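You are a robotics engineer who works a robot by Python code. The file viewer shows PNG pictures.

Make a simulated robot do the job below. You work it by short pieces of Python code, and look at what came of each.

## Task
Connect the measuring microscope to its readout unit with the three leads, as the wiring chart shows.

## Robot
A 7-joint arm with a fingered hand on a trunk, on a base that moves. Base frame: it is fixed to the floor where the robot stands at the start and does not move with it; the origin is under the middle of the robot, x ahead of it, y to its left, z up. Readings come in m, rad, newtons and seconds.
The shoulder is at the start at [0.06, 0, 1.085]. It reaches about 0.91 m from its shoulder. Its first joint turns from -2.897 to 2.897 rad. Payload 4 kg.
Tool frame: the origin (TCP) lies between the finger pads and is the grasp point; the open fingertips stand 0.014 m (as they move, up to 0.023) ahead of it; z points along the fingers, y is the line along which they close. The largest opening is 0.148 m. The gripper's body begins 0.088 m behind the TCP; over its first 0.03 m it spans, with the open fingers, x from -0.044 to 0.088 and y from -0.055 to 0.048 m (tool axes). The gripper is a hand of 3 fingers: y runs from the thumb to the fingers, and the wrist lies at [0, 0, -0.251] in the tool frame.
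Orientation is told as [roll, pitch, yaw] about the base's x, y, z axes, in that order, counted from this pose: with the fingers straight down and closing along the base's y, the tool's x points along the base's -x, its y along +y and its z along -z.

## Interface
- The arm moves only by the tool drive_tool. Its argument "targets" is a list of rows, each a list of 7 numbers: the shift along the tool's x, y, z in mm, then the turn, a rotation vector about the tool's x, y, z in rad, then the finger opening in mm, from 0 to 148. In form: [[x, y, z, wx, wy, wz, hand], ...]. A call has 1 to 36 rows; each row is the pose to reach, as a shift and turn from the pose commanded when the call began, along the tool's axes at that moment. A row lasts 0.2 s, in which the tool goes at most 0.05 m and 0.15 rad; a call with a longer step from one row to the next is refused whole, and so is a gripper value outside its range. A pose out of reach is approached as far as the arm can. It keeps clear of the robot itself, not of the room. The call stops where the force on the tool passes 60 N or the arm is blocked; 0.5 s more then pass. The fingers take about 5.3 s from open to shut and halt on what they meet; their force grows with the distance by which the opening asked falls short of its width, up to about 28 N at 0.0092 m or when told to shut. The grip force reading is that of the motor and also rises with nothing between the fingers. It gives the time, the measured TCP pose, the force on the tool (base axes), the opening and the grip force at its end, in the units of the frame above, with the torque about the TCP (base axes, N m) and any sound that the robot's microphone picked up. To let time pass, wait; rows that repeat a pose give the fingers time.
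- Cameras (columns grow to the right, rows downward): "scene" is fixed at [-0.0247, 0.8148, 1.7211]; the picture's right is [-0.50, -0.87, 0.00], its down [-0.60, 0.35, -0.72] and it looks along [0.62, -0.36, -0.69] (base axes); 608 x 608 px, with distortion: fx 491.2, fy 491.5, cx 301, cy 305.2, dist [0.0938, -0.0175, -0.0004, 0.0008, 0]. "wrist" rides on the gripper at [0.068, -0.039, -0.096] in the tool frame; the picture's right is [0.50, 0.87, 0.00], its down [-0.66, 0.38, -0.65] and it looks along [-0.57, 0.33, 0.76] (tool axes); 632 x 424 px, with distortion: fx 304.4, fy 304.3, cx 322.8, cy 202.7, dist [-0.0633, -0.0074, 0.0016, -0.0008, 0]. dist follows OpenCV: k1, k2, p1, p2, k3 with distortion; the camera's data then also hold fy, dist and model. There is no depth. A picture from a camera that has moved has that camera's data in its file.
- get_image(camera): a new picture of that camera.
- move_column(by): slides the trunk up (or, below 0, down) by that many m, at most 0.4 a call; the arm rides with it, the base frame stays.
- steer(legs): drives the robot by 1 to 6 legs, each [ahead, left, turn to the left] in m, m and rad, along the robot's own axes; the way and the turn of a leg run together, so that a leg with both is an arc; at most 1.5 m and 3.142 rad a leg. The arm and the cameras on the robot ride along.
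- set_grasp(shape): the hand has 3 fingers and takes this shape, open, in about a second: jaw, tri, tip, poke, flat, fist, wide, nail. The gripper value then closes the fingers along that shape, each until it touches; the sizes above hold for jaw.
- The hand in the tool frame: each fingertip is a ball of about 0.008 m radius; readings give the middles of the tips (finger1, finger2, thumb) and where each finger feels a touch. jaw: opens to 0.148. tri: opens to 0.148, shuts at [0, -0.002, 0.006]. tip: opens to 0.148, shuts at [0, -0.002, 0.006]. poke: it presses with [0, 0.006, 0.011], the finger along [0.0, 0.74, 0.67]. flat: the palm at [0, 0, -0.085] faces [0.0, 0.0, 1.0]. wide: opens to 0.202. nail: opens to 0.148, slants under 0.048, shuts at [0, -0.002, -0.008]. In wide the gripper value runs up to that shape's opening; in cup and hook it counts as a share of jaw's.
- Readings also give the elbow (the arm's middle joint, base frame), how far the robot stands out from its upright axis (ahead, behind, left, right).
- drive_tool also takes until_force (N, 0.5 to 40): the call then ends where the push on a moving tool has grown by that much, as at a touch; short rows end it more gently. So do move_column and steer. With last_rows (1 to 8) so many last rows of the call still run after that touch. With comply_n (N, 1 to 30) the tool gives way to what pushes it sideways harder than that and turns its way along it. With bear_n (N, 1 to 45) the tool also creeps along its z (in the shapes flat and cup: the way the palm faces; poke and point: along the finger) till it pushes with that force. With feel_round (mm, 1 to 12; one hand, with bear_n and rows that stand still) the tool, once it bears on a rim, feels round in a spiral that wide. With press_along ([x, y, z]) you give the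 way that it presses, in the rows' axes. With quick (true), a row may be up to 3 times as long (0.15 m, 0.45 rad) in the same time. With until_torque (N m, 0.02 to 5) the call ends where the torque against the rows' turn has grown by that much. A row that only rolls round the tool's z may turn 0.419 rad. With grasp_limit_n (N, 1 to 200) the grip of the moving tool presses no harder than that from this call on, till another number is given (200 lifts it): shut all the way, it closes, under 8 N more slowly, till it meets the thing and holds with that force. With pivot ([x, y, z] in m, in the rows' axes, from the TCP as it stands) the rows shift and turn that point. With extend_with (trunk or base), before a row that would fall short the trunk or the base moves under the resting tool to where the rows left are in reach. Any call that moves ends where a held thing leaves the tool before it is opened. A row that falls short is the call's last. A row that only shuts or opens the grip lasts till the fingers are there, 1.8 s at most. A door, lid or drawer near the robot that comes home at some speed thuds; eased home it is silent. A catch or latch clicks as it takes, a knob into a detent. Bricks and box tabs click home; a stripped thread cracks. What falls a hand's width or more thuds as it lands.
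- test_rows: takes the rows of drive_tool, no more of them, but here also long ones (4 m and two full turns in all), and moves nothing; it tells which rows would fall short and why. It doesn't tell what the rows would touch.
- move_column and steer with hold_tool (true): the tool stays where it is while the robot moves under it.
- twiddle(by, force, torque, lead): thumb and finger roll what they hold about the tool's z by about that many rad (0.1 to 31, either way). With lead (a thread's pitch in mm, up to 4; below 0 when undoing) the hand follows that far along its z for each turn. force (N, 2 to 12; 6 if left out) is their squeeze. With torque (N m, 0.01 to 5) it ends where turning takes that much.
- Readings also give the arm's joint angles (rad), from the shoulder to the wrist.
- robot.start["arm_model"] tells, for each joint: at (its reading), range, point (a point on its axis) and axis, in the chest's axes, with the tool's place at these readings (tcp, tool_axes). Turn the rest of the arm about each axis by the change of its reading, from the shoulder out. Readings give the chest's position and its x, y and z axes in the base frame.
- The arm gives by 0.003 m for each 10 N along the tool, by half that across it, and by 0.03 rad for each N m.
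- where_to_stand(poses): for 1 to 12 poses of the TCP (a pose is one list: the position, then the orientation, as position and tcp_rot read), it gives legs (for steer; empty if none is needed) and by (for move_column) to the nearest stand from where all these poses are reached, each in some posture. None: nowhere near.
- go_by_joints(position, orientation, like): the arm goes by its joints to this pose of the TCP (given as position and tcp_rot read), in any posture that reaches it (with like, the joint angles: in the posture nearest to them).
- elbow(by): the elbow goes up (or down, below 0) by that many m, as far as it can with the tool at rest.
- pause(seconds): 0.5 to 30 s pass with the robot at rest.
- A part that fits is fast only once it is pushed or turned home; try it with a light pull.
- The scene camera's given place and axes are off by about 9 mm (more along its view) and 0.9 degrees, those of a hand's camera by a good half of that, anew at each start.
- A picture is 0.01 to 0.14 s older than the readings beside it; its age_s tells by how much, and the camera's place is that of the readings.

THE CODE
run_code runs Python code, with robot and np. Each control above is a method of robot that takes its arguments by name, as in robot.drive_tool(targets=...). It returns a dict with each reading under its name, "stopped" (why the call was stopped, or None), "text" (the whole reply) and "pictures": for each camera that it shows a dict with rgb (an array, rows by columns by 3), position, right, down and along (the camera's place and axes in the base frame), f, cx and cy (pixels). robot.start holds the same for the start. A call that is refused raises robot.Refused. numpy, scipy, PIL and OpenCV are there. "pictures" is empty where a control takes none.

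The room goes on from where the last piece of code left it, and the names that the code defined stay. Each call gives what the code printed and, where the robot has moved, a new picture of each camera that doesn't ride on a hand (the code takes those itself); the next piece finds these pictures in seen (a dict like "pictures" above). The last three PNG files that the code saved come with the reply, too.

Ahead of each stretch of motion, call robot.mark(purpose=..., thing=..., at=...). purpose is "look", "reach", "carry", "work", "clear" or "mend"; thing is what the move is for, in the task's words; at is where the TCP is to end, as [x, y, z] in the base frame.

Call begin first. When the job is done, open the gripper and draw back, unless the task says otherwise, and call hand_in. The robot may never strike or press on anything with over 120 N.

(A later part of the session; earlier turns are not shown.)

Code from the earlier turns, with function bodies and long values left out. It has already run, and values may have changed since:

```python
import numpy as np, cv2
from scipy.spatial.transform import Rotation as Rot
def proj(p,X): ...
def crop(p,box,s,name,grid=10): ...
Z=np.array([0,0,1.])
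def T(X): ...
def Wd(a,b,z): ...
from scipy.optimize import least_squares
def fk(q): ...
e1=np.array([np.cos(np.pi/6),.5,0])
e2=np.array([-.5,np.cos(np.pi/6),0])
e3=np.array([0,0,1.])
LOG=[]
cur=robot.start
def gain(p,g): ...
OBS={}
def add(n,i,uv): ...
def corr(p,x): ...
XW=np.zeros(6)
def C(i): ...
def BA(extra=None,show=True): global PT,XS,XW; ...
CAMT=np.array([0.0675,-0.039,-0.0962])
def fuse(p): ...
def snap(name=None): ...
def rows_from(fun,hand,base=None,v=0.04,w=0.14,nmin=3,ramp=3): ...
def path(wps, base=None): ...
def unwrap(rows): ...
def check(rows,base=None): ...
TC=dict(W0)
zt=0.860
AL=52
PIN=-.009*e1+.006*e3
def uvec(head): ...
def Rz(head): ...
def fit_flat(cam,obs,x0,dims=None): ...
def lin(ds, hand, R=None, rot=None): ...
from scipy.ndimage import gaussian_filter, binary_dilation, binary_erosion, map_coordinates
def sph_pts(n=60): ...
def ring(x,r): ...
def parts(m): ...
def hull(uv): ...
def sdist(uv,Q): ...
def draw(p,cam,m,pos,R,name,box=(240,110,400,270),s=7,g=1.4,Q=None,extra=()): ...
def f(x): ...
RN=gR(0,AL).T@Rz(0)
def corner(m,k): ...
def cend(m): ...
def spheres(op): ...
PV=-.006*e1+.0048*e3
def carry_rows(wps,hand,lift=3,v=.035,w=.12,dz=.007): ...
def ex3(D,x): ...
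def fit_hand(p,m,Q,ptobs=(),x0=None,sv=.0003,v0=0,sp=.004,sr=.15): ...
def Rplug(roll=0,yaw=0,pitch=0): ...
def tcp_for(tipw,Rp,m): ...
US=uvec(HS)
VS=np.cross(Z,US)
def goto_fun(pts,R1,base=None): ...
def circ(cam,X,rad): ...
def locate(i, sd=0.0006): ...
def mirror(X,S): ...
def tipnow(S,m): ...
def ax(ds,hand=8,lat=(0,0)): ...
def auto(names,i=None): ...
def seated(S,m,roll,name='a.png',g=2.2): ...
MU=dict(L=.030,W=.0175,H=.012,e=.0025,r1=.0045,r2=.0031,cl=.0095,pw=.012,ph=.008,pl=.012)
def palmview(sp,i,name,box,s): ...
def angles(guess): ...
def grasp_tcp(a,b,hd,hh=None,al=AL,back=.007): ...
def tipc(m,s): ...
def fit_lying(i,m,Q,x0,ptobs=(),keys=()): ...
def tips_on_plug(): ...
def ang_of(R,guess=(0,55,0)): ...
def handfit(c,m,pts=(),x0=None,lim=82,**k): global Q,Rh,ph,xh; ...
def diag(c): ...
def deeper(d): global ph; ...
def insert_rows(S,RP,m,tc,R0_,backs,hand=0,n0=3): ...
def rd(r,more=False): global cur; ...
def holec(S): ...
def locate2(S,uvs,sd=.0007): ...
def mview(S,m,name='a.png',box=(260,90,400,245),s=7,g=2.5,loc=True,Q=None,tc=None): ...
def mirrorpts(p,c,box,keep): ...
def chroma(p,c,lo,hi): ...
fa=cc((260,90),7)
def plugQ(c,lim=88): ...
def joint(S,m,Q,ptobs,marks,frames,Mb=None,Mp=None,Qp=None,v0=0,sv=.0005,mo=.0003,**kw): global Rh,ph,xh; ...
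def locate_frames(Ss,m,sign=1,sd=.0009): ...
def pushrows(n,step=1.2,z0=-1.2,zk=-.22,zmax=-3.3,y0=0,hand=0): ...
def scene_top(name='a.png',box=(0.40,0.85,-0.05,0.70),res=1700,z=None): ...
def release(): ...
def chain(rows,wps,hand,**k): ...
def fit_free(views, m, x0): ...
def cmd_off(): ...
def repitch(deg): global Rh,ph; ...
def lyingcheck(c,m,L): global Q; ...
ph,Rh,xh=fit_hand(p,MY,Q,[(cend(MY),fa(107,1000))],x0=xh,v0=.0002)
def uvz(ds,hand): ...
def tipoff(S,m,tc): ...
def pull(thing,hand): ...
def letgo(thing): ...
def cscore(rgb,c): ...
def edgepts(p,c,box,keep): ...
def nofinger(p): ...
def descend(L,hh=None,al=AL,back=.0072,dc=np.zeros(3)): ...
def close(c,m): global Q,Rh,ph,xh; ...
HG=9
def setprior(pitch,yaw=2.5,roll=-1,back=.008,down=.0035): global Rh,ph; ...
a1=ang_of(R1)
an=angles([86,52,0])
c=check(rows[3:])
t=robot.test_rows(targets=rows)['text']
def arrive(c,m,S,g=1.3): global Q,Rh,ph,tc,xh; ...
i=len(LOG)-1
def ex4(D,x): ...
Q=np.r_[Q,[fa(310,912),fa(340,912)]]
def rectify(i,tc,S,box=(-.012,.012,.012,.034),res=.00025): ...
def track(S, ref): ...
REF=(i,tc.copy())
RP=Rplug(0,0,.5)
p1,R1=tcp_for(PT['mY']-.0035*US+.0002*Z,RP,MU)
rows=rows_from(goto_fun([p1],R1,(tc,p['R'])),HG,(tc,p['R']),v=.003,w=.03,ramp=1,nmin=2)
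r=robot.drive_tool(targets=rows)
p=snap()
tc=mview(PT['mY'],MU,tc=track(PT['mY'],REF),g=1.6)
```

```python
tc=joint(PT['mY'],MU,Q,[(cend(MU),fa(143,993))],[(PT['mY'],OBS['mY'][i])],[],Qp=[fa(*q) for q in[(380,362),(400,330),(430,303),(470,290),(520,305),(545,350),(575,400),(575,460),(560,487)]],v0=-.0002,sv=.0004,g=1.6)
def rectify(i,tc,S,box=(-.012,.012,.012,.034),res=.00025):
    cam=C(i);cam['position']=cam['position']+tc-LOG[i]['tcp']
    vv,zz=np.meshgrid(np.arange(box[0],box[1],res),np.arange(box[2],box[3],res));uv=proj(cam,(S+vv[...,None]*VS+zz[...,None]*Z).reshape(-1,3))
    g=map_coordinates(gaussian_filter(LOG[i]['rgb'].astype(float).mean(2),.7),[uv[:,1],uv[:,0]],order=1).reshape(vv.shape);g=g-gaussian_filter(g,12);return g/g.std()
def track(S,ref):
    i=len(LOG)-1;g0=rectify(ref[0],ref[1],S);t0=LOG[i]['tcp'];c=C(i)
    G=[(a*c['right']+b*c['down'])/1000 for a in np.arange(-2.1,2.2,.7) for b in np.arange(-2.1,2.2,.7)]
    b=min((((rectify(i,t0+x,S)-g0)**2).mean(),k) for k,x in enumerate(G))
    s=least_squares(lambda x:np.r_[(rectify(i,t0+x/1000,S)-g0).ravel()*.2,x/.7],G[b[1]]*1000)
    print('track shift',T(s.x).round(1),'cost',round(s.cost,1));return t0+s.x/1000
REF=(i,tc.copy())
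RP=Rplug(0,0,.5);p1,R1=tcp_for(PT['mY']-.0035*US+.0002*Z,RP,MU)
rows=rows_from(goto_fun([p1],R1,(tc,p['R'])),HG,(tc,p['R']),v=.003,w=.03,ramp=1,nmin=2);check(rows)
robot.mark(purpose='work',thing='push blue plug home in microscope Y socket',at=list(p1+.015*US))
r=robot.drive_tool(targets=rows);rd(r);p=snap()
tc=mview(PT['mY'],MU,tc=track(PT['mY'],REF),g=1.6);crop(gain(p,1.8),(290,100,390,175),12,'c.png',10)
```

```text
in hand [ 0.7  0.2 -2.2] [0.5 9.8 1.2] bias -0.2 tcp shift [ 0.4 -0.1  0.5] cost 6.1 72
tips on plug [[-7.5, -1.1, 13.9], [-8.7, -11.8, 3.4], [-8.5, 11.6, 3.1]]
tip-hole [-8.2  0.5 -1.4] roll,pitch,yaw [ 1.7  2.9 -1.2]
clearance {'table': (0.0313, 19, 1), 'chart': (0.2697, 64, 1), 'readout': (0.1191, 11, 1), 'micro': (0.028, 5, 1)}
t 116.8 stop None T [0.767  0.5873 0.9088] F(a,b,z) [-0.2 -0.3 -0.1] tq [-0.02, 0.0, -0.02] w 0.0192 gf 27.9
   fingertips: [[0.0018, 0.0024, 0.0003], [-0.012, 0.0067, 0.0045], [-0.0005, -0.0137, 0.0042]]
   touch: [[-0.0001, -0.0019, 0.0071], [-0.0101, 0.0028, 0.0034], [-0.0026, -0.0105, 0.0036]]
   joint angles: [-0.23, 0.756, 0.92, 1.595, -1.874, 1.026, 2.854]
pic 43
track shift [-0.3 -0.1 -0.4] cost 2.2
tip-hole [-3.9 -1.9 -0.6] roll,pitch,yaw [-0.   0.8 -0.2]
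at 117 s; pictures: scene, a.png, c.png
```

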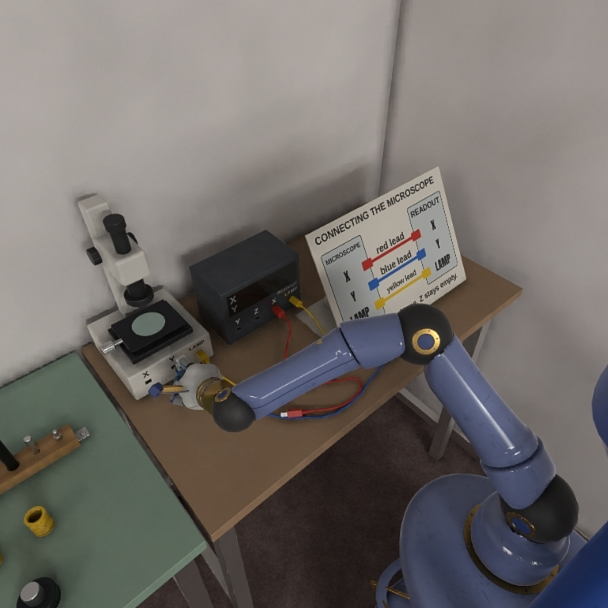

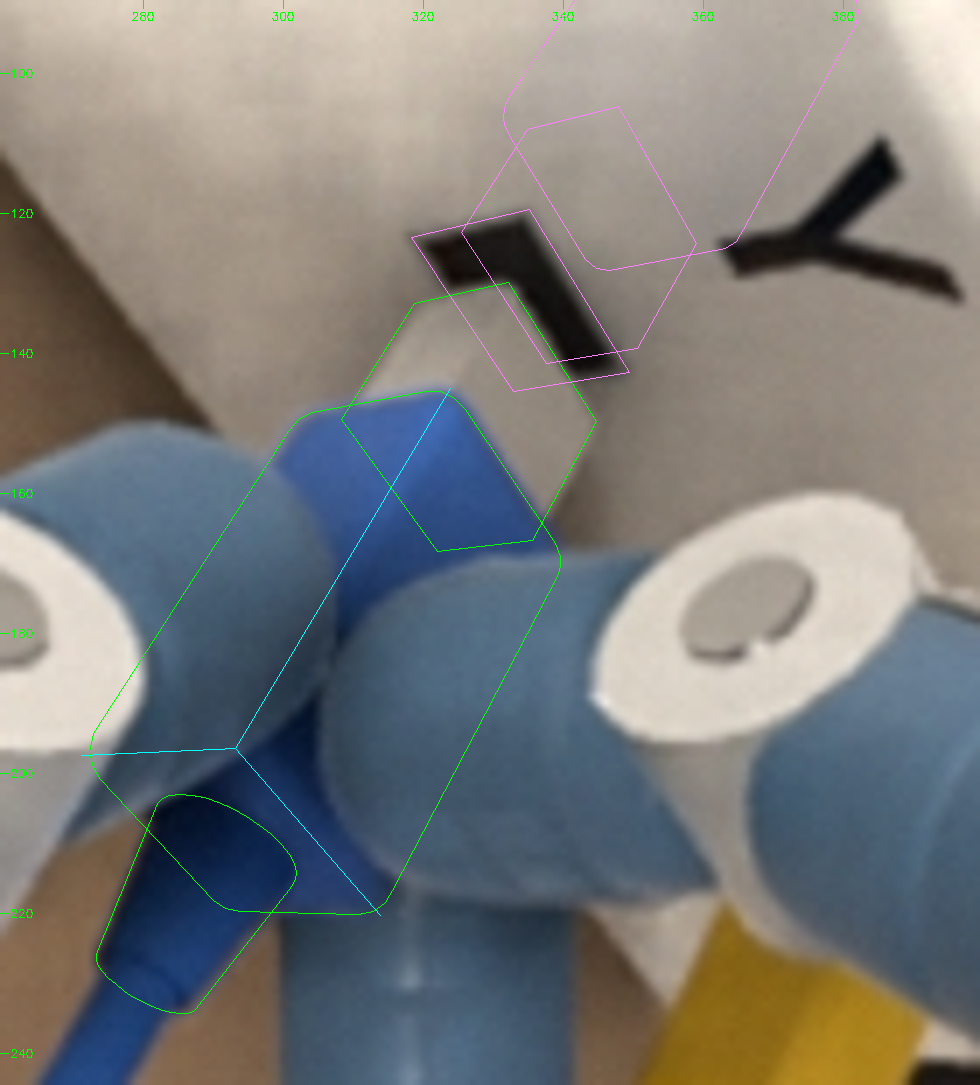

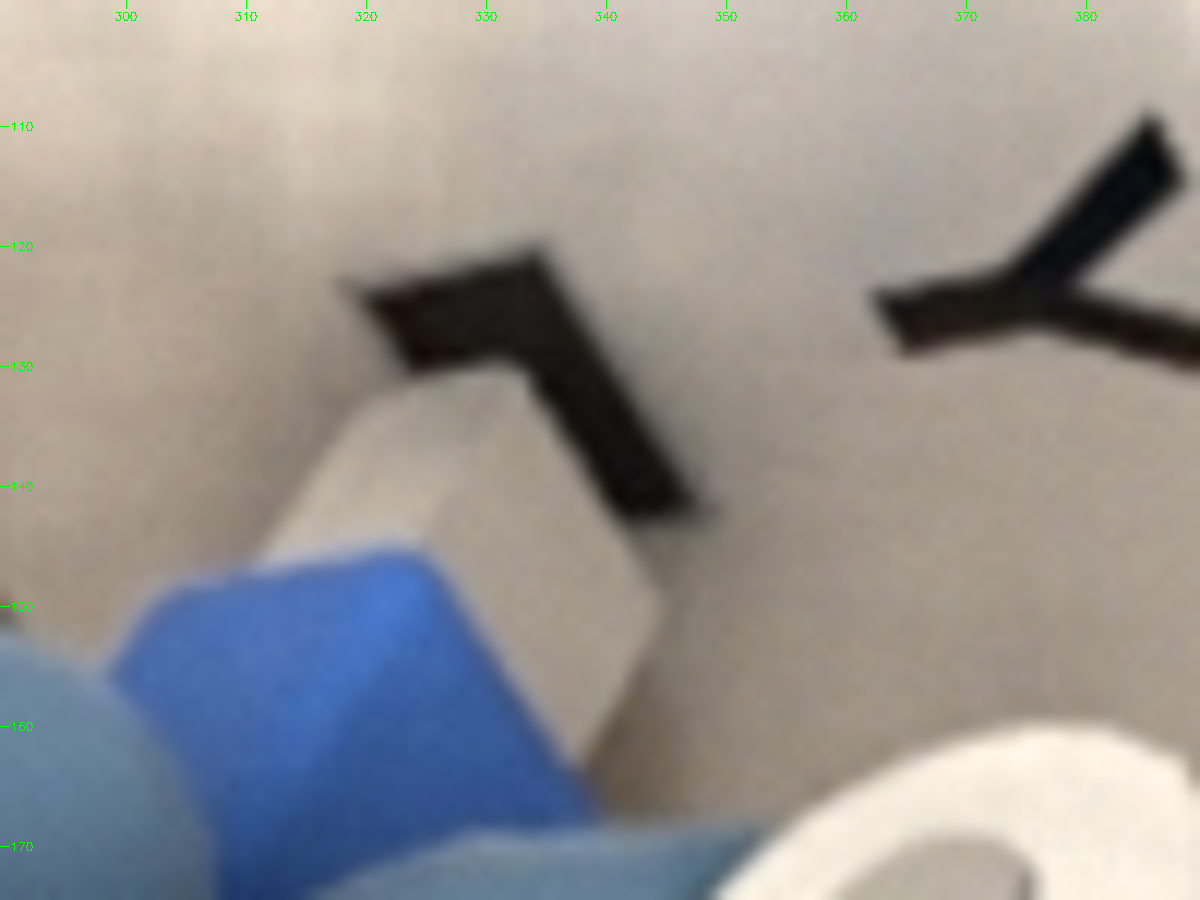

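```python
CH=np.array([.0385,.3101,.9148]);MC=Rot.from_euler('z',.0031).as_matrix()
def fkp(p): return MC@fk(np.array(p['rd']['joint angles']))[0]+CH
for j in list(range(8,len(LOG))):
    q=LOG[j];print(j,T(q['tcp']).round(3),'meas-fk',(T(q['tcp']-fkp(q))*1000).round(1),'chest',((np.array(q['rd']['chest position'])-CH)*1000).round(1))
print(T(fkp(LOG[43])-fkp(LOG[42]))*1000,T(tc-REF[1])*1000);cmd_off()
```

```text
8 [0.731 0.326 0.923] meas-fk [1.5 1.4 0.9] chest [0.1 0.  0. ]
9 [0.769 0.272 0.905] meas-fk [ 1.4 -0.  -0.8] chest [0.1 0.  0. ]
10 [0.778 0.276 0.906] meas-fk [ 1.2  1.6 -0.8] chest [0.1 0.1 0. ]
11 [0.793 0.281 0.906] meas-fk [2.8 2.3 0.2] chest [1.6 1.  0.8]
12 [0.757 0.303 0.915] meas-fk [1.1 2.2 0.3] chest [ 0.7  0.4 -0.2]
13 [ 0.537 -0.03   0.908] meas-fk [ 2.1 -0.4 -0.3] chest [ 0.7  0.2 -0.3]
14 [ 0.542 -0.063  0.881] meas-fk [ 0.8 -0.8 -0.3] chest [ 0.8 -0.1  0.4]
15 [ 0.541 -0.063  0.878] meas-fk [ 1.3  1.4 -0.5] chest [ 0.7 -0.1  0.5]
16 [0.764 0.322 0.911] meas-fk [1.7 0.1 0.3] chest [ 0.8 -0.1  0.6]
17 [0.773 0.32  0.912] meas-fk [1.4 0.6 0.1] chest [ 0.7 -0.1  0.6]
18 [0.77  0.318 0.907] meas-fk [ 1.2  0.6 -0.9] chest [0.8 0.1 0.8]
19 [0.77 0.32 0.91] meas-fk [ 0.6  0.6 -0.7] chest [ 0.7 -0.1  0.4]
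20 [0.767 0.319 0.909] meas-fk [ 1.7 -0.3 -1.1] chest [ 0.8 -0.1  0.5]
21 [0.767 0.32  0.911] meas-fk [ 1.9 -0.2 -1. ] chest [ 0.9 -0.1  0.1]
22 [0.776 0.32  0.913] meas-fk [1.2 1.5 1.2] chest [1.4 0.  0.7]
23 [0.783 0.32  0.91 ] meas-fk [1.  0.2 0.6] chest [1.2 0.  0.7]
24 [0.782 0.319 0.91 ] meas-fk [2.2 0.  0.8] chest [1.9 0.  0.7]
25 [0.763 0.324 0.929] meas-fk [ 2.3 -0.1  0.2] chest [1.6 0.  0.7]
26 [0.484 0.348 0.91 ] meas-fk [-0.5  0.9  0.9] chest [ 1.  -0.4  2. ]
27 [0.514 0.376 0.881] meas-fk [ 1.8  0.9 -0.2] chest [1.5 0.3 0.7]
28 [0.513 0.376 0.883] meas-fk [ 1.2 -0.4  0.4] chest [1.4 0.4 0.8]
29 [0.514 0.376 0.903] meas-fk [1.3 0.1 0.9] chest [1.6 0.3 0.7]
30 [0.495 0.354 0.904] meas-fk [ 1.2 -0.5  1.4] chest [1.4 0.2 0.7]
31 [0.513 0.369 0.88 ] meas-fk [ 1.   0.8 -1.2] chest [1.5 0.3 0.3]
32 [0.513 0.37  0.879] meas-fk [1.3 1.2 0.1] chest [1.5 0.3 0.2]
33 [0.768 0.53  0.907] meas-fk [ 2.2 -0.6 -0.4] chest [1.5 0.4 0.4]
34 [0.772 0.529 0.91 ] meas-fk [ 1.8  0.5 -0. ] chest [1.6 0.5 0.4]
35 [0.78  0.529 0.911] meas-fk [1.8 0.5 0.3] chest [1.3 0.8 0.1]
36 [0.785 0.529 0.91 ] meas-fk [1.5 0.1 0.3] chest [1.  0.8 0.1]
37 [0.784 0.529 0.909] meas-fk [2.2 1.1 0.2] chest [1.5 0.8 0.1]
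38 [0.762 0.529 0.929] meas-fk [ 1.   1.7 -0.6] chest [1.4 0.7 0.1]
39 [0.564 0.525 0.908] meas-fk [ 0.8  0.5 -0.3] chest [1.4 0.7 0.4]
40 [0.567 0.556 0.881] meas-fk [ 0.7 -0.   0.1] chest [1.4 0.7 0.2]
41 [0.567 0.558 0.879] meas-fk [ 1.6  0.2 -1.1] chest [1.4 0.7 0.2]
42 [0.763 0.59  0.909] meas-fk [ 1.6 -0.1 -0.5] chest [1.  2.3 1.1]
43 [0.767 0.588 0.909] meas-fk [1.4 0.9 0.7] chest [1.  2.4 1.1]
[ 4.7127 -3.6902 -0.7721] [ 3.8507 -2.6783 -0.4801]
commanded minus measured [-0.587   0.2268 -0.306 ]
at 117 s; pictures: scene
```

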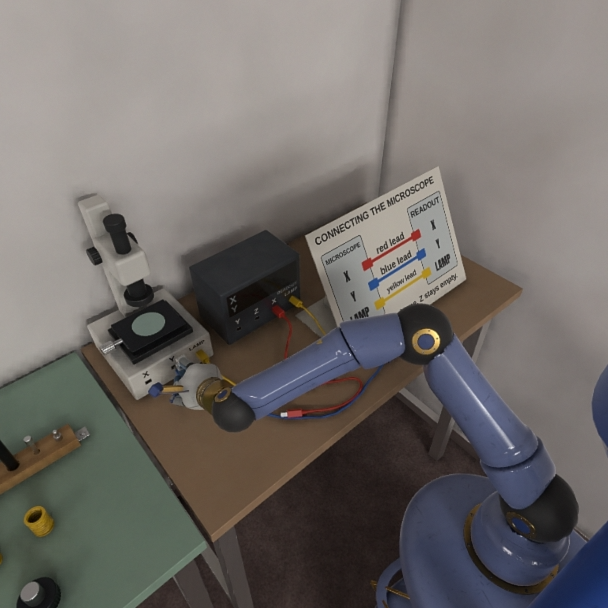

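```python
FKO=Wd(.0016,.0005,0)
def snap(name=None):
    r=robot.get_image(camera='wrist');p=r['pictures']['wrist'];p['rd']={k:v for k,v in cur.items() if k not in('pictures','text')};fuse(p)
    p['tcp']=(p['tcp']+fkp(p)+FKO)/2;p['position']=p['tcp']+p['R']@CAMT;LOG.append(p);print('pic',len(LOG)-1)
    return p
r=robot.drive_tool(targets=uvz([(.7,2.0,.9)],HG));rd(r);p=snap()
tc=mview(PT['mY'],MU,tc=track(PT['mY'],REF),g=1.6,name='b.png');o=tipoff(PT['mY'],MU,tc)
if abs(o[1])<.9 and abs(o[2]-.15)<.9 and o[0]<-1.5:
    r=robot.drive_tool(targets=ax(np.arange(.8,18,1.2),HG,(-.7*o[1],-.7*(o[2]-.15))),until_force=7);rd(r);p=snap()
    tc=mview(PT['mY'],MU,tc=track(PT['mY'],REF),g=1.6);crop(gain(p,1.8),(290,110,390,185),12,'c.png',10)
```

```text
t 117.5 stop None T [0.767  0.5899 0.9094] F(a,b,z) [-0.2 -0.1 -0.3] tq [0.01, 0.0, 0.0] w 0.0193 gf 28.0
   fingertips: [[0.0018, 0.0024, 0.0003], [-0.012, 0.0067, 0.0045], [-0.0005, -0.0137, 0.0042]]
   touch: [[0.0004, -0.0022, 0.006], [-0.0101, 0.003, 0.0037], [-0.0019, -0.0112, 0.0044]]
   joint angles: [-0.237, 0.759, 0.92, 1.585, -1.871, 1.028, 2.848]
pic 44
track shift [ 0.  0. -0.] cost 3.8
tip-hole [-3.3  0.7  0.3] roll,pitch,yaw [-0.   0.8 -0.3]
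t 120.4 stop stopped in row 12: the force on the tool changed by as much as was asked; the commanded pose now lies on the row's line, as far along as the tool got T [0.7769 0.5903 0.9098] F(a,b,z) [-2.7  0.3  0.8] tq [0.01, 0.03, 0.0] w 0.0194 gf 27.6
   fingertips: [[0.0018, 0.0024, 0.0003], [-0.012, 0.0067, 0.0045], [-0.0005, -0.0137, 0.0042]]
   touch: [[0.0006, -0.0009, 0.0087], [-0.0098, 0.0031, 0.0038], [-0.002, -0.0099, 0.0034]]
   joint angles: [-0.244, 0.775, 0.908, 1.557, -1.878, 1.019, 2.829]
pic 45
track shift [-0.4 -0.5  0.5] cost 44.9
tip-hole [5.6 0.3 0.1] roll,pitch,yaw [-0.4  0.6 -0.1]
at 120 s; pictures: scene, b.png, a.png, c.png
```

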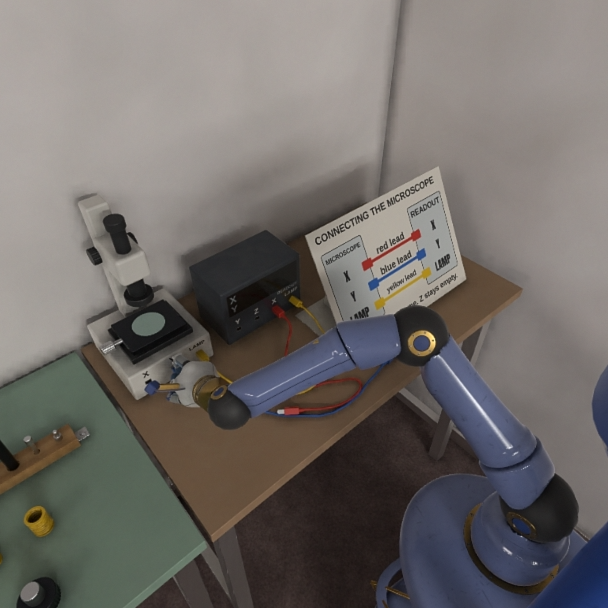

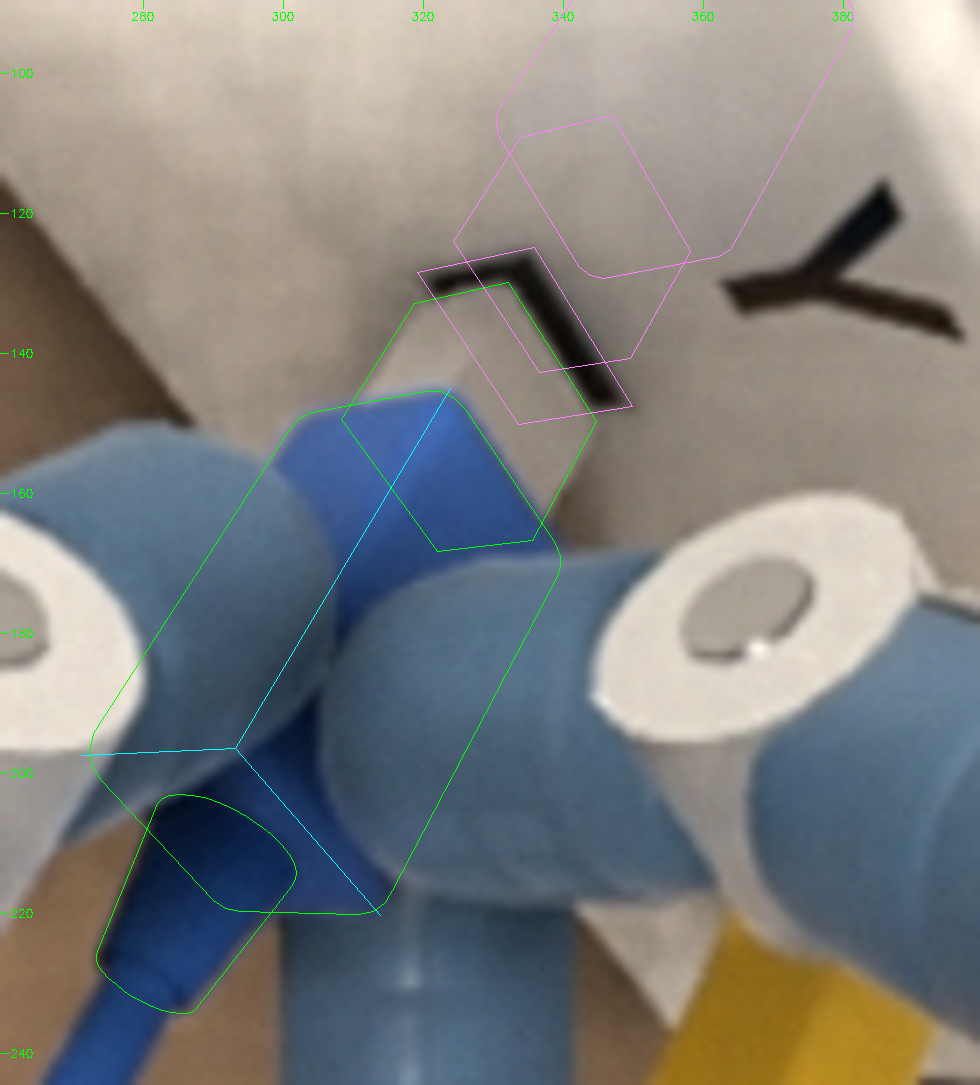

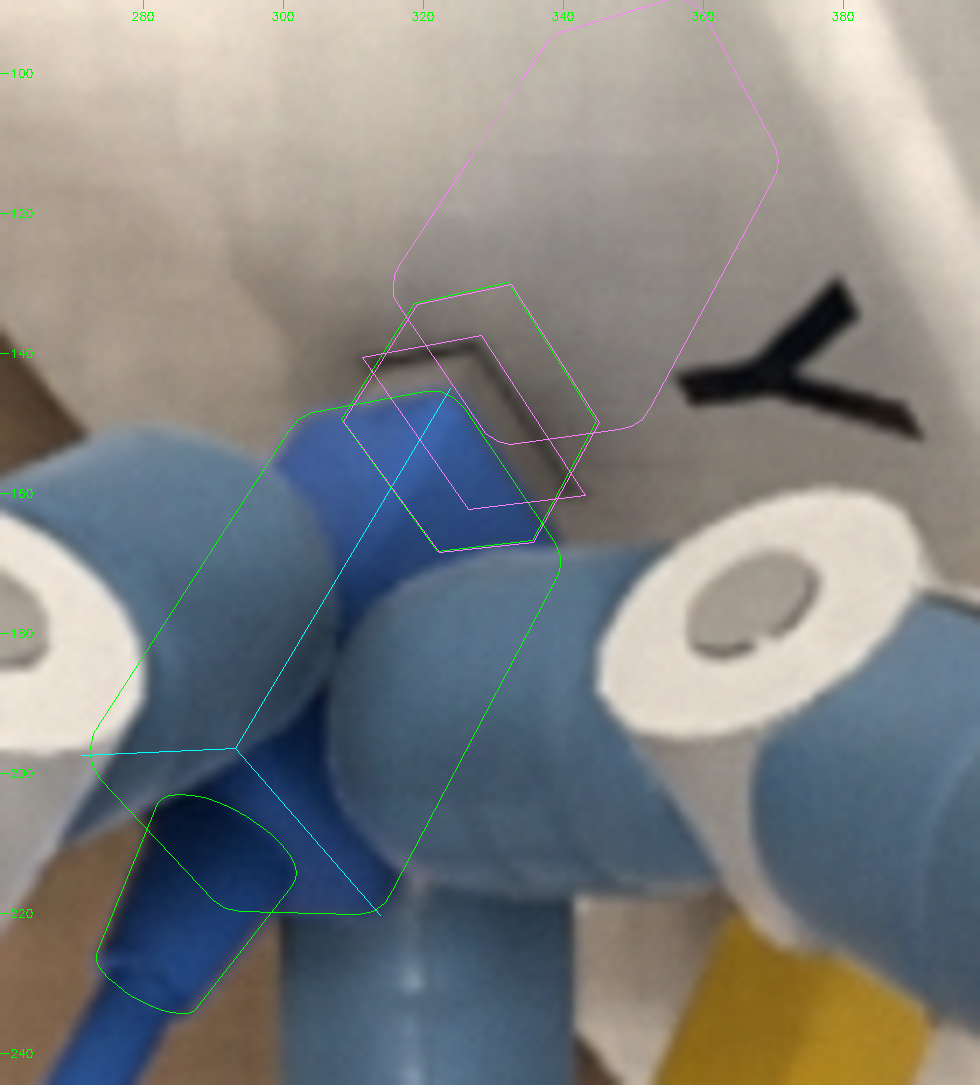

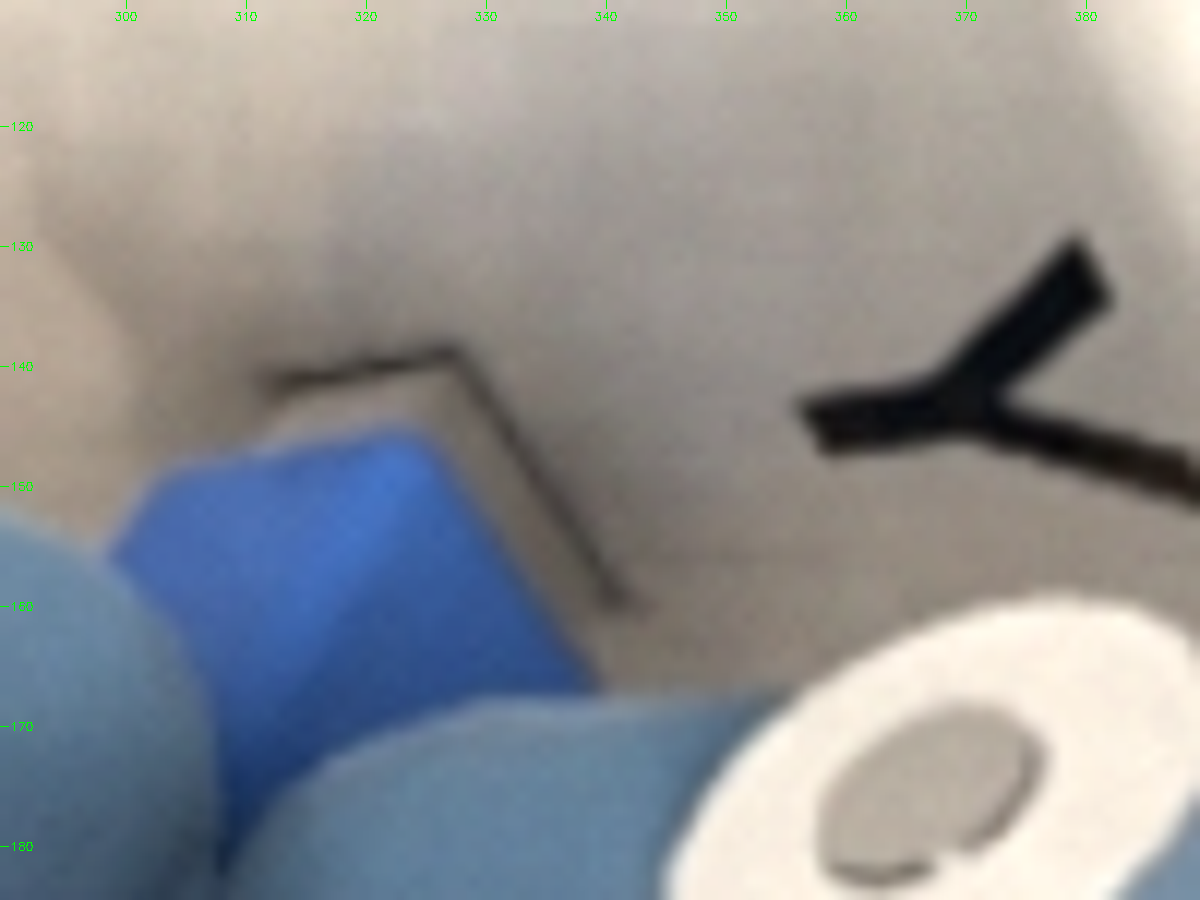

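```python
def home(thing,S,m,g=1.5):
    global tc
    r=robot.drive_tool(targets=pushrows(11,z0=-.4,zk=-.2,zmax=-2.6,hand=HG),until_force=14);rd(r);p=snap()
    tc=mview(S,m,g=g,loc=False,name='d.png');tips_on_plug()
    if 'snap' not in r['text']: return False
    p=pull(thing,HG);tc=mview(S,m,g=g,loc=False,name='d.png')
    if T(np.array(cur['mean force']))[0]>2.3 and tipoff(S,m,tc)[0]>m['pl']*1000-2:
        letgo(thing);seated(S,m,0,'c.png',g);return True
    return False
ok=home('blue plug in microscope Y socket',PT['mY'],MU);print(ok)
if ok: sp=scene_top();scene_top('b.png',box=(.48,.68,.18,.54),res=3500)
```

```text
t 123.2 stop stopped in row 11: the force on the tool changed by as much as was asked; the commanded pose now lies on the row's line, as far along as the tool got T [0.7815 0.5903 0.9098] F(a,b,z) [-5.2  0.3  2.5] tq [-0.01, 0.01, 0.05] w 0.0193 gf 27.9
   fingertips: [[0.0033, 0.0019, 0.0006], [-0.012, 0.0067, 0.0045], [-0.0005, -0.0137, 0.0042]]
   touch: [[0.0016, -0.0008, 0.0083], [-0.0099, 0.0035, 0.0035], [-0.0022, -0.0102, 0.0038]]
   joint angles: [-0.248, 0.785, 0.901, 1.534, -1.874, 1.009, 2.813]
   heard: snap
pic 46
tip-hole [11.5  1.1 -0.7] roll,pitch,yaw [-0.4  0.8  0.2]
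tips on plug [[-6.7, 0.0, 14.7], [-8.7, -11.8, 3.4], [-8.5, 11.6, 3.1]]
t 124.7 stop None T [0.781  0.5894 0.908 ] F(a,b,z) [6.4 2.5 0.4] tq [0.07, -0.07, 0.05] w 0.0192 gf 27.9
   mean force: [5.25, 3.06, 0.92]
   fingertips: [[0.0032, 0.0023, 0.0013], [-0.0121, 0.0081, 0.0035], [-0.0005, -0.0137, 0.0042]]
   touch: [[-0.0002, -0.0001, 0.0097], [-0.0098, 0.0033, 0.004], [-0.0018, -0.01, 0.0034]]
   joint angles: [-0.246, 0.778, 0.899, 1.546, -1.88, 1.009, 2.827]
pic 47
tip-hole [10.4  0.  -0.9] roll,pitch,yaw [-0.3  0.5  0.1]
t 127.4 stop None T [0.7591 0.5889 0.9286] F(a,b,z) [0.5 0.1 0. ] tq [-0.01, -0.02, 0.0] w 0.0331 gf 0.0
   fingertips: [[0.0215, 0.0105, 0.0054], [-0.0213, 0.0121, 0.006], [0.0008, -0.0249, 0.0058]]
   joint angles: [-0.23, 0.707, 0.925, 1.6, -1.829, 1.023, 2.822]
pic 48
True
at 127 s; pictures: scene, c.png, a.png, b.png
```

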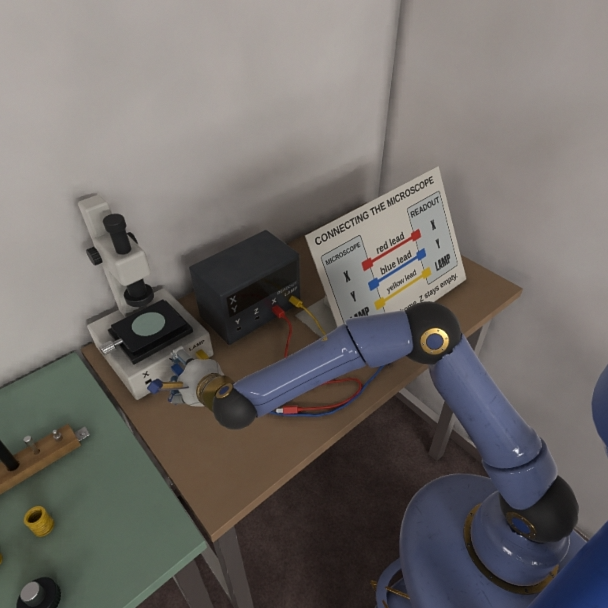

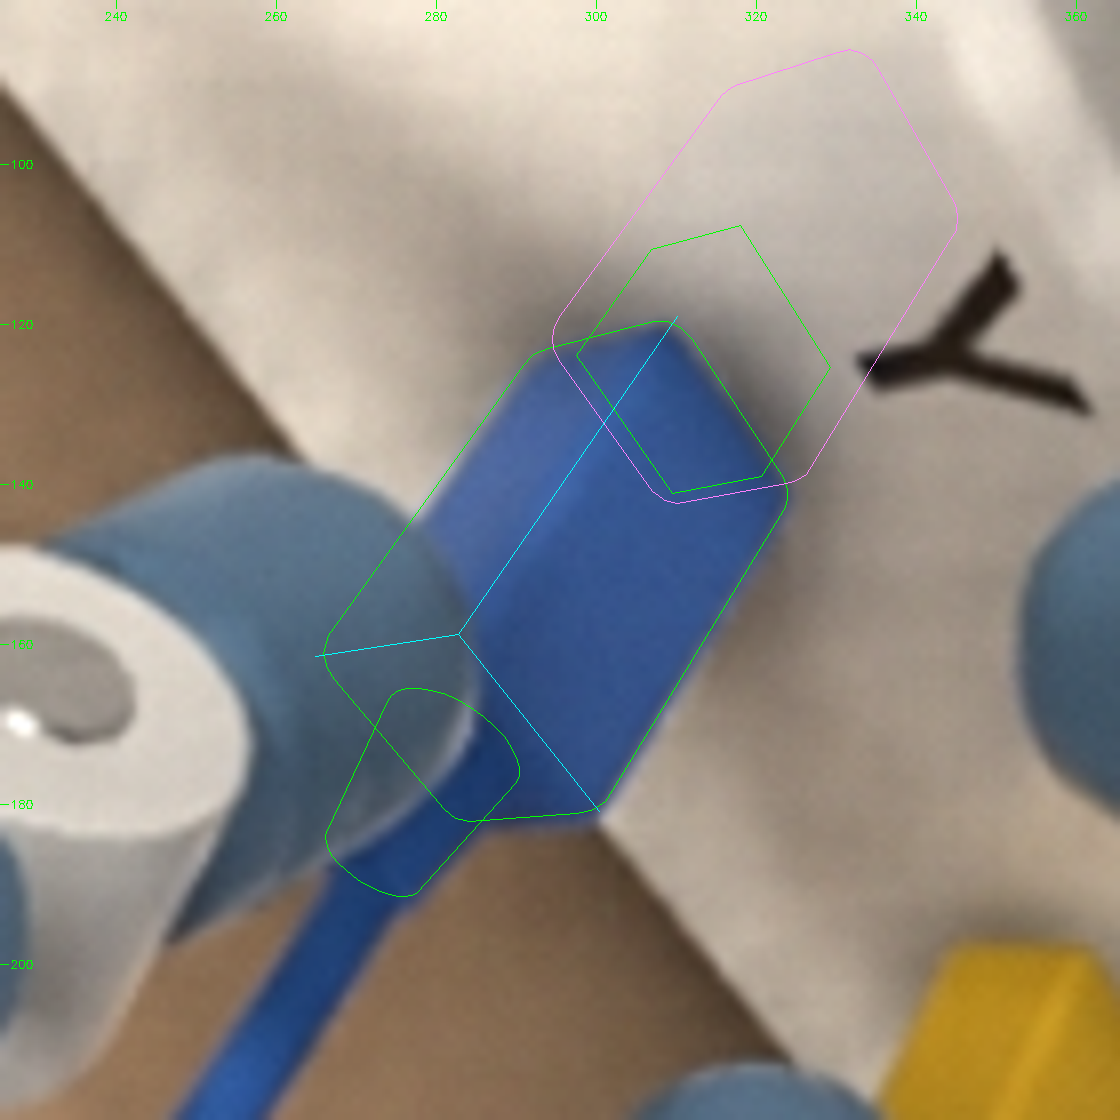

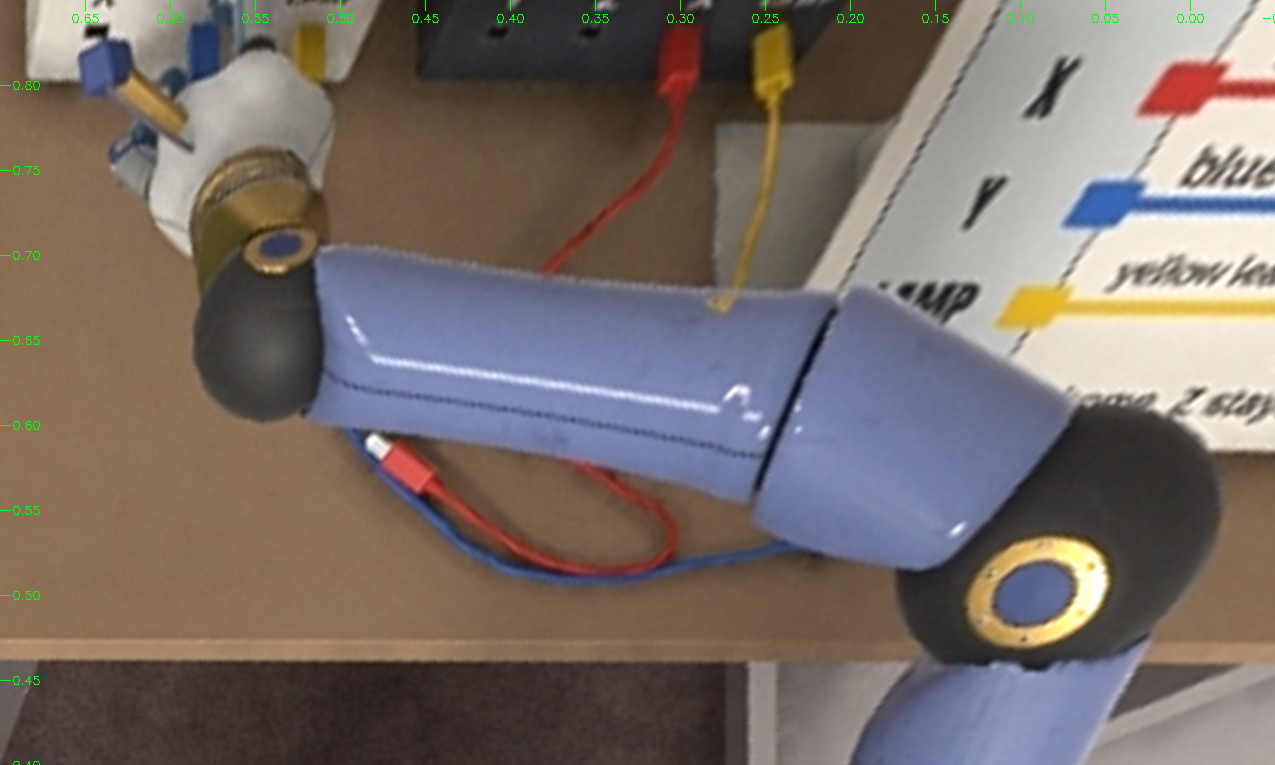

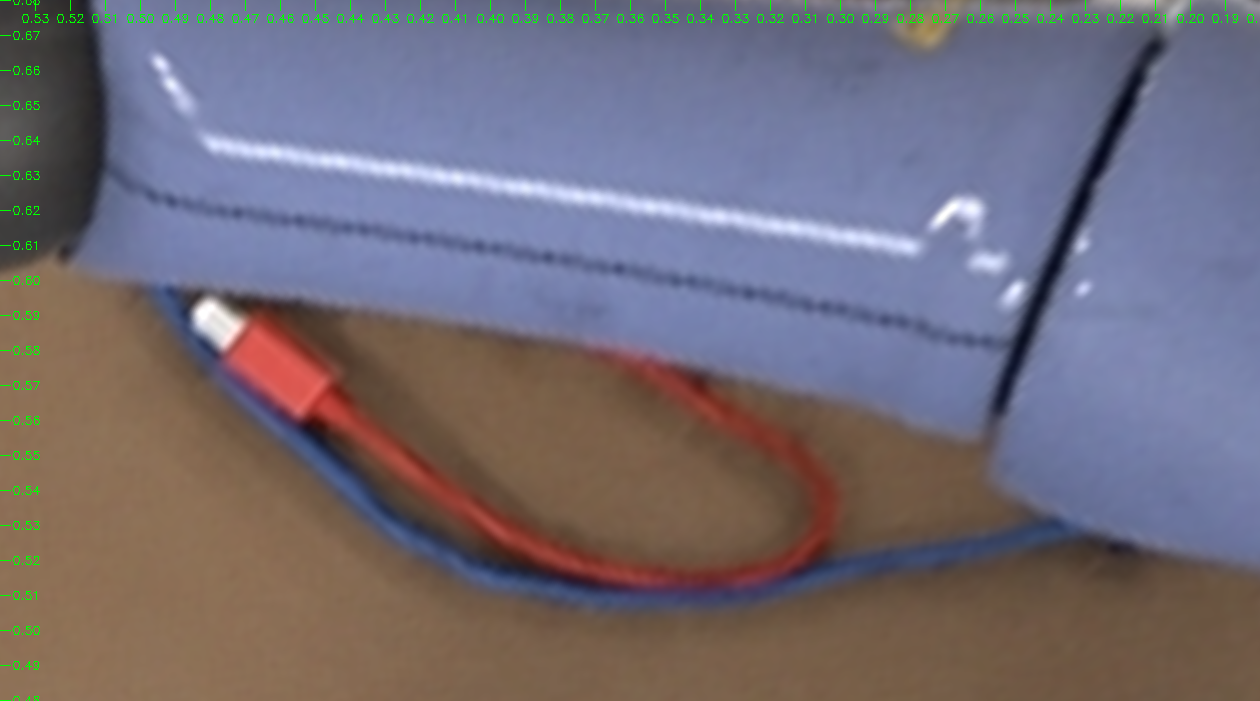

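```python
sp=scene_top('a.png')
from PIL import Image
Image.fromarray(sp['rgb']).resize((1216,1216),Image.LANCZOS).save('b.png')
Image.fromarray(LOG[-1]['rgb']).resize((1264,848),Image.LANCZOS).save('c.png')
```

```text
at 127 s; pictures: a.png, b.png, c.png
```

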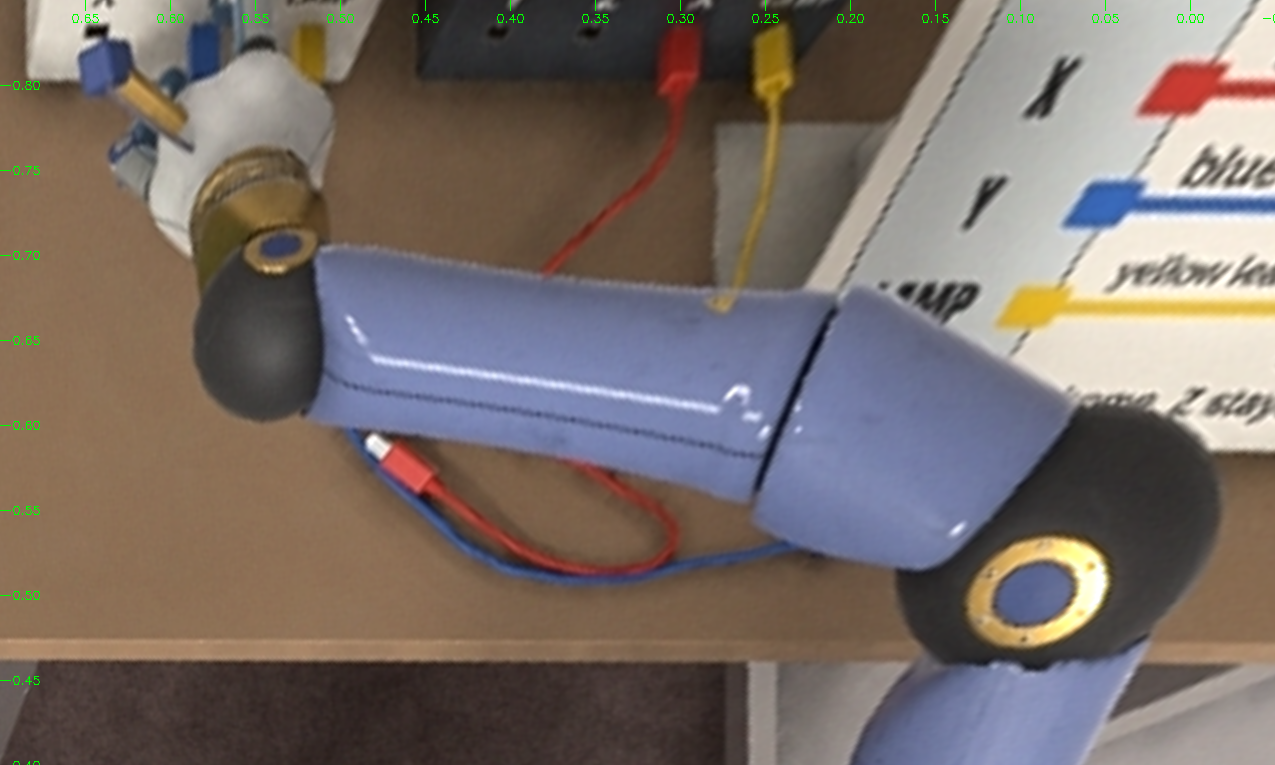

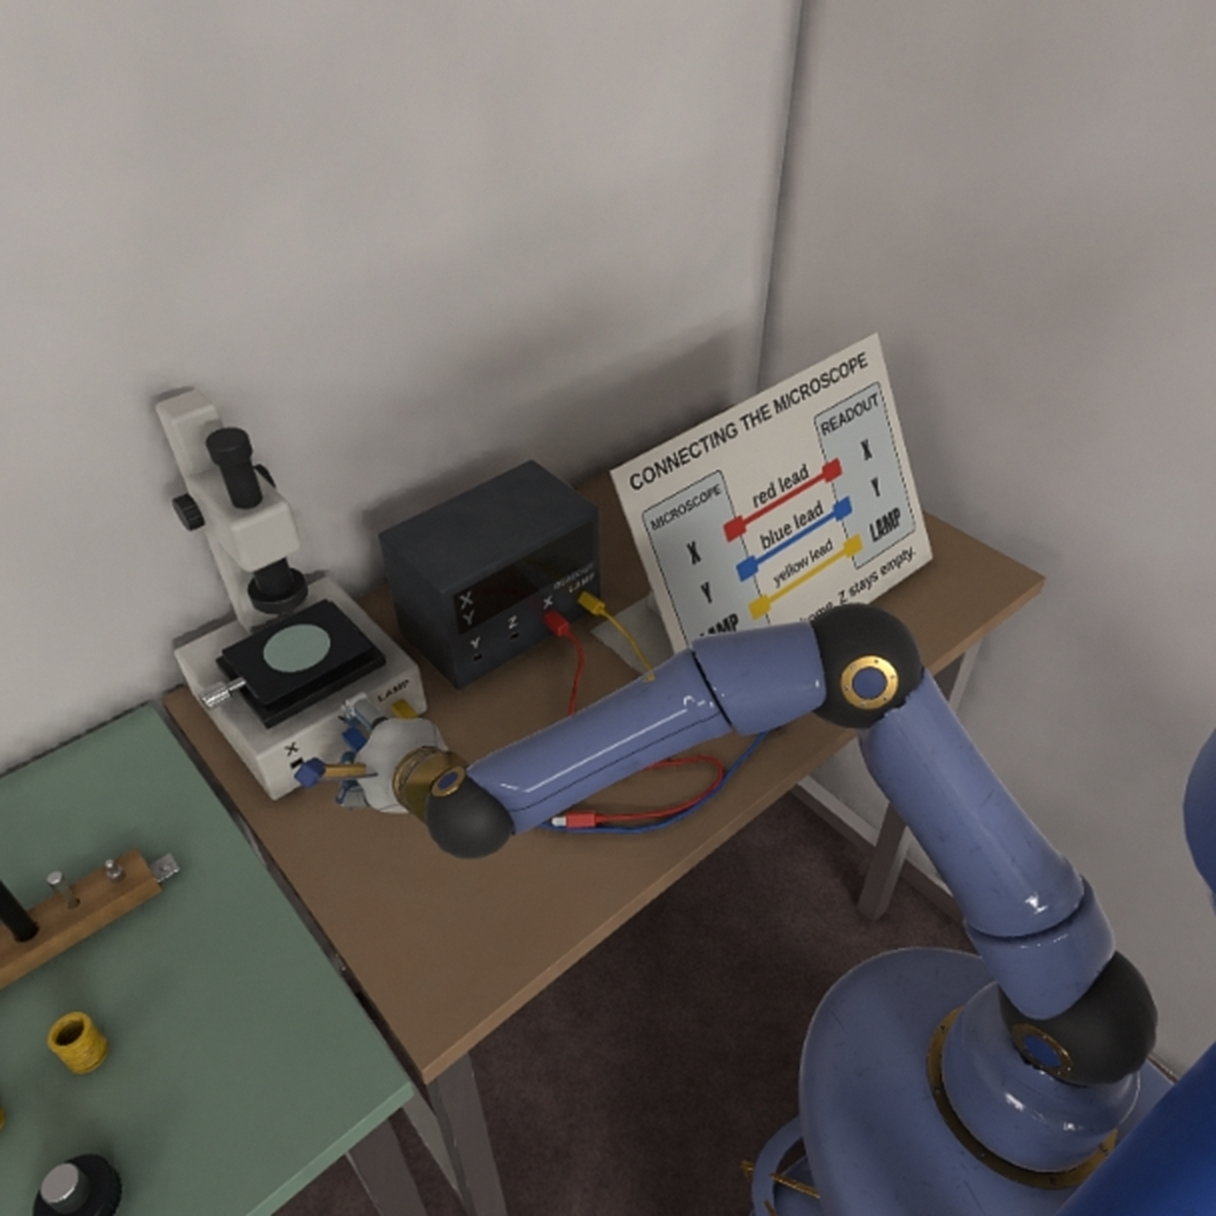

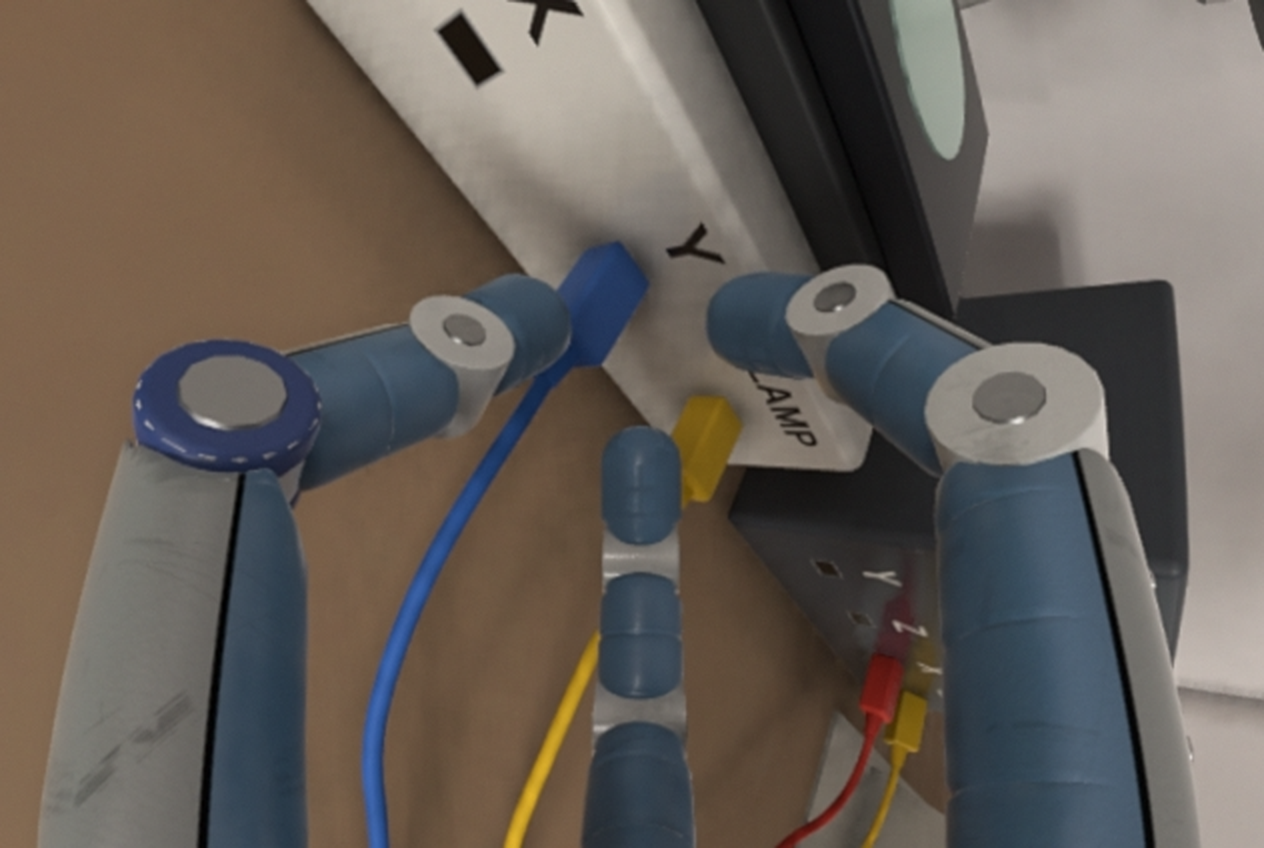

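```python
print('elbow',T(np.array(cur['elbow'])))
crop(gain(sp,1.4),(262,392,322,428),20,'a.png',10)
an=angles([0,60,0]);print(an)
Lr=(0.576,0.459,50)
for hh in(0,20,50):
    tg,Rg=grasp_tcp(*Lr,hh=hh);hv=tg-.055*Rg[:,2]
    print(hh,T(hv),'cam',T(hv+Rg@CAMT),'wrist',T(hv-.251*Rg[:,2]),proj(corr(TC,XW),(Wd(.576,.459,zt+.008)-hv)@Rg))
tg,Rg=grasp_tcp(*Lr,hh=0);hv=tg-.055*Rg[:,2]
rows=unwrap(rows_from(path([[0,0,0,*an],[.67,.545,.945,0,56,0],[*T(hv),0,AL,0]]),33,v=.035,w=.13));check(rows);print(len(rows))
print(robot.test_rows(targets=rows)['text'])
print(PIN,PV,e1,e2,e3,MU)
print([(T(Rg@(np.array(t)-PIN))*1000).round(1) for t in cur['fingertips']])
```

```text
elbow [0.3878 0.3287 1.1552]
[np.float64(-1.6694407102167077), np.float64(61.22361472285291), np.float64(0.7350563425915942)]
0 [0.529  0.4536 0.9141] cam [0.4772 0.5212 1.0041] wrist [0.3312 0.4536 1.0687] [[304.5082 119.652 ]]
20 [0.5315 0.4391 0.9141] cam [0.4597 0.4848 1.0041] wrist [0.3457 0.3714 1.0687] [[307.9055 120.5539]]
50 [0.5442 0.4211 0.9141] cam [0.4591 0.4248 1.0041] wrist [0.417  0.2695 1.0687] [[312.1551 124.4867]]
clearance {'table': (0.0328, 13, 9), 'chart': (0.158, 11, 9), 'readout': (0.1163, 11, 0), 'micro': (0.0341, 6, 0)}
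10
every row is in reach
fingertips at the last pose, as now bent (base frame): [[0.456, 0.546, 0.93], [0.437, 0.522, 0.901], [0.429, 0.563, 0.902]]
[-0.0078 -0.0045  0.006 ] [-0.0052 -0.003   0.0048] [0.866 0.5   0.   ] [-0.5    0.866  0.   ] [0. 0. 1.] {'L': 0.0298, 'W': 0.016, 'H': 0.014, 'e': 0.0023, 'r1': 0.0045, 'r2': 0.0031, 'cl': 0.0095, 'pw': 0.012, 'ph': 0.008, 'pl': 0.0113}
[array([19.8,  1.7, 26.3]), array([ -2.1, -21.1,  -2.7]), array([-1.9, 22. , -2. ])]
at 127 s; pictures: scene, a.png
```

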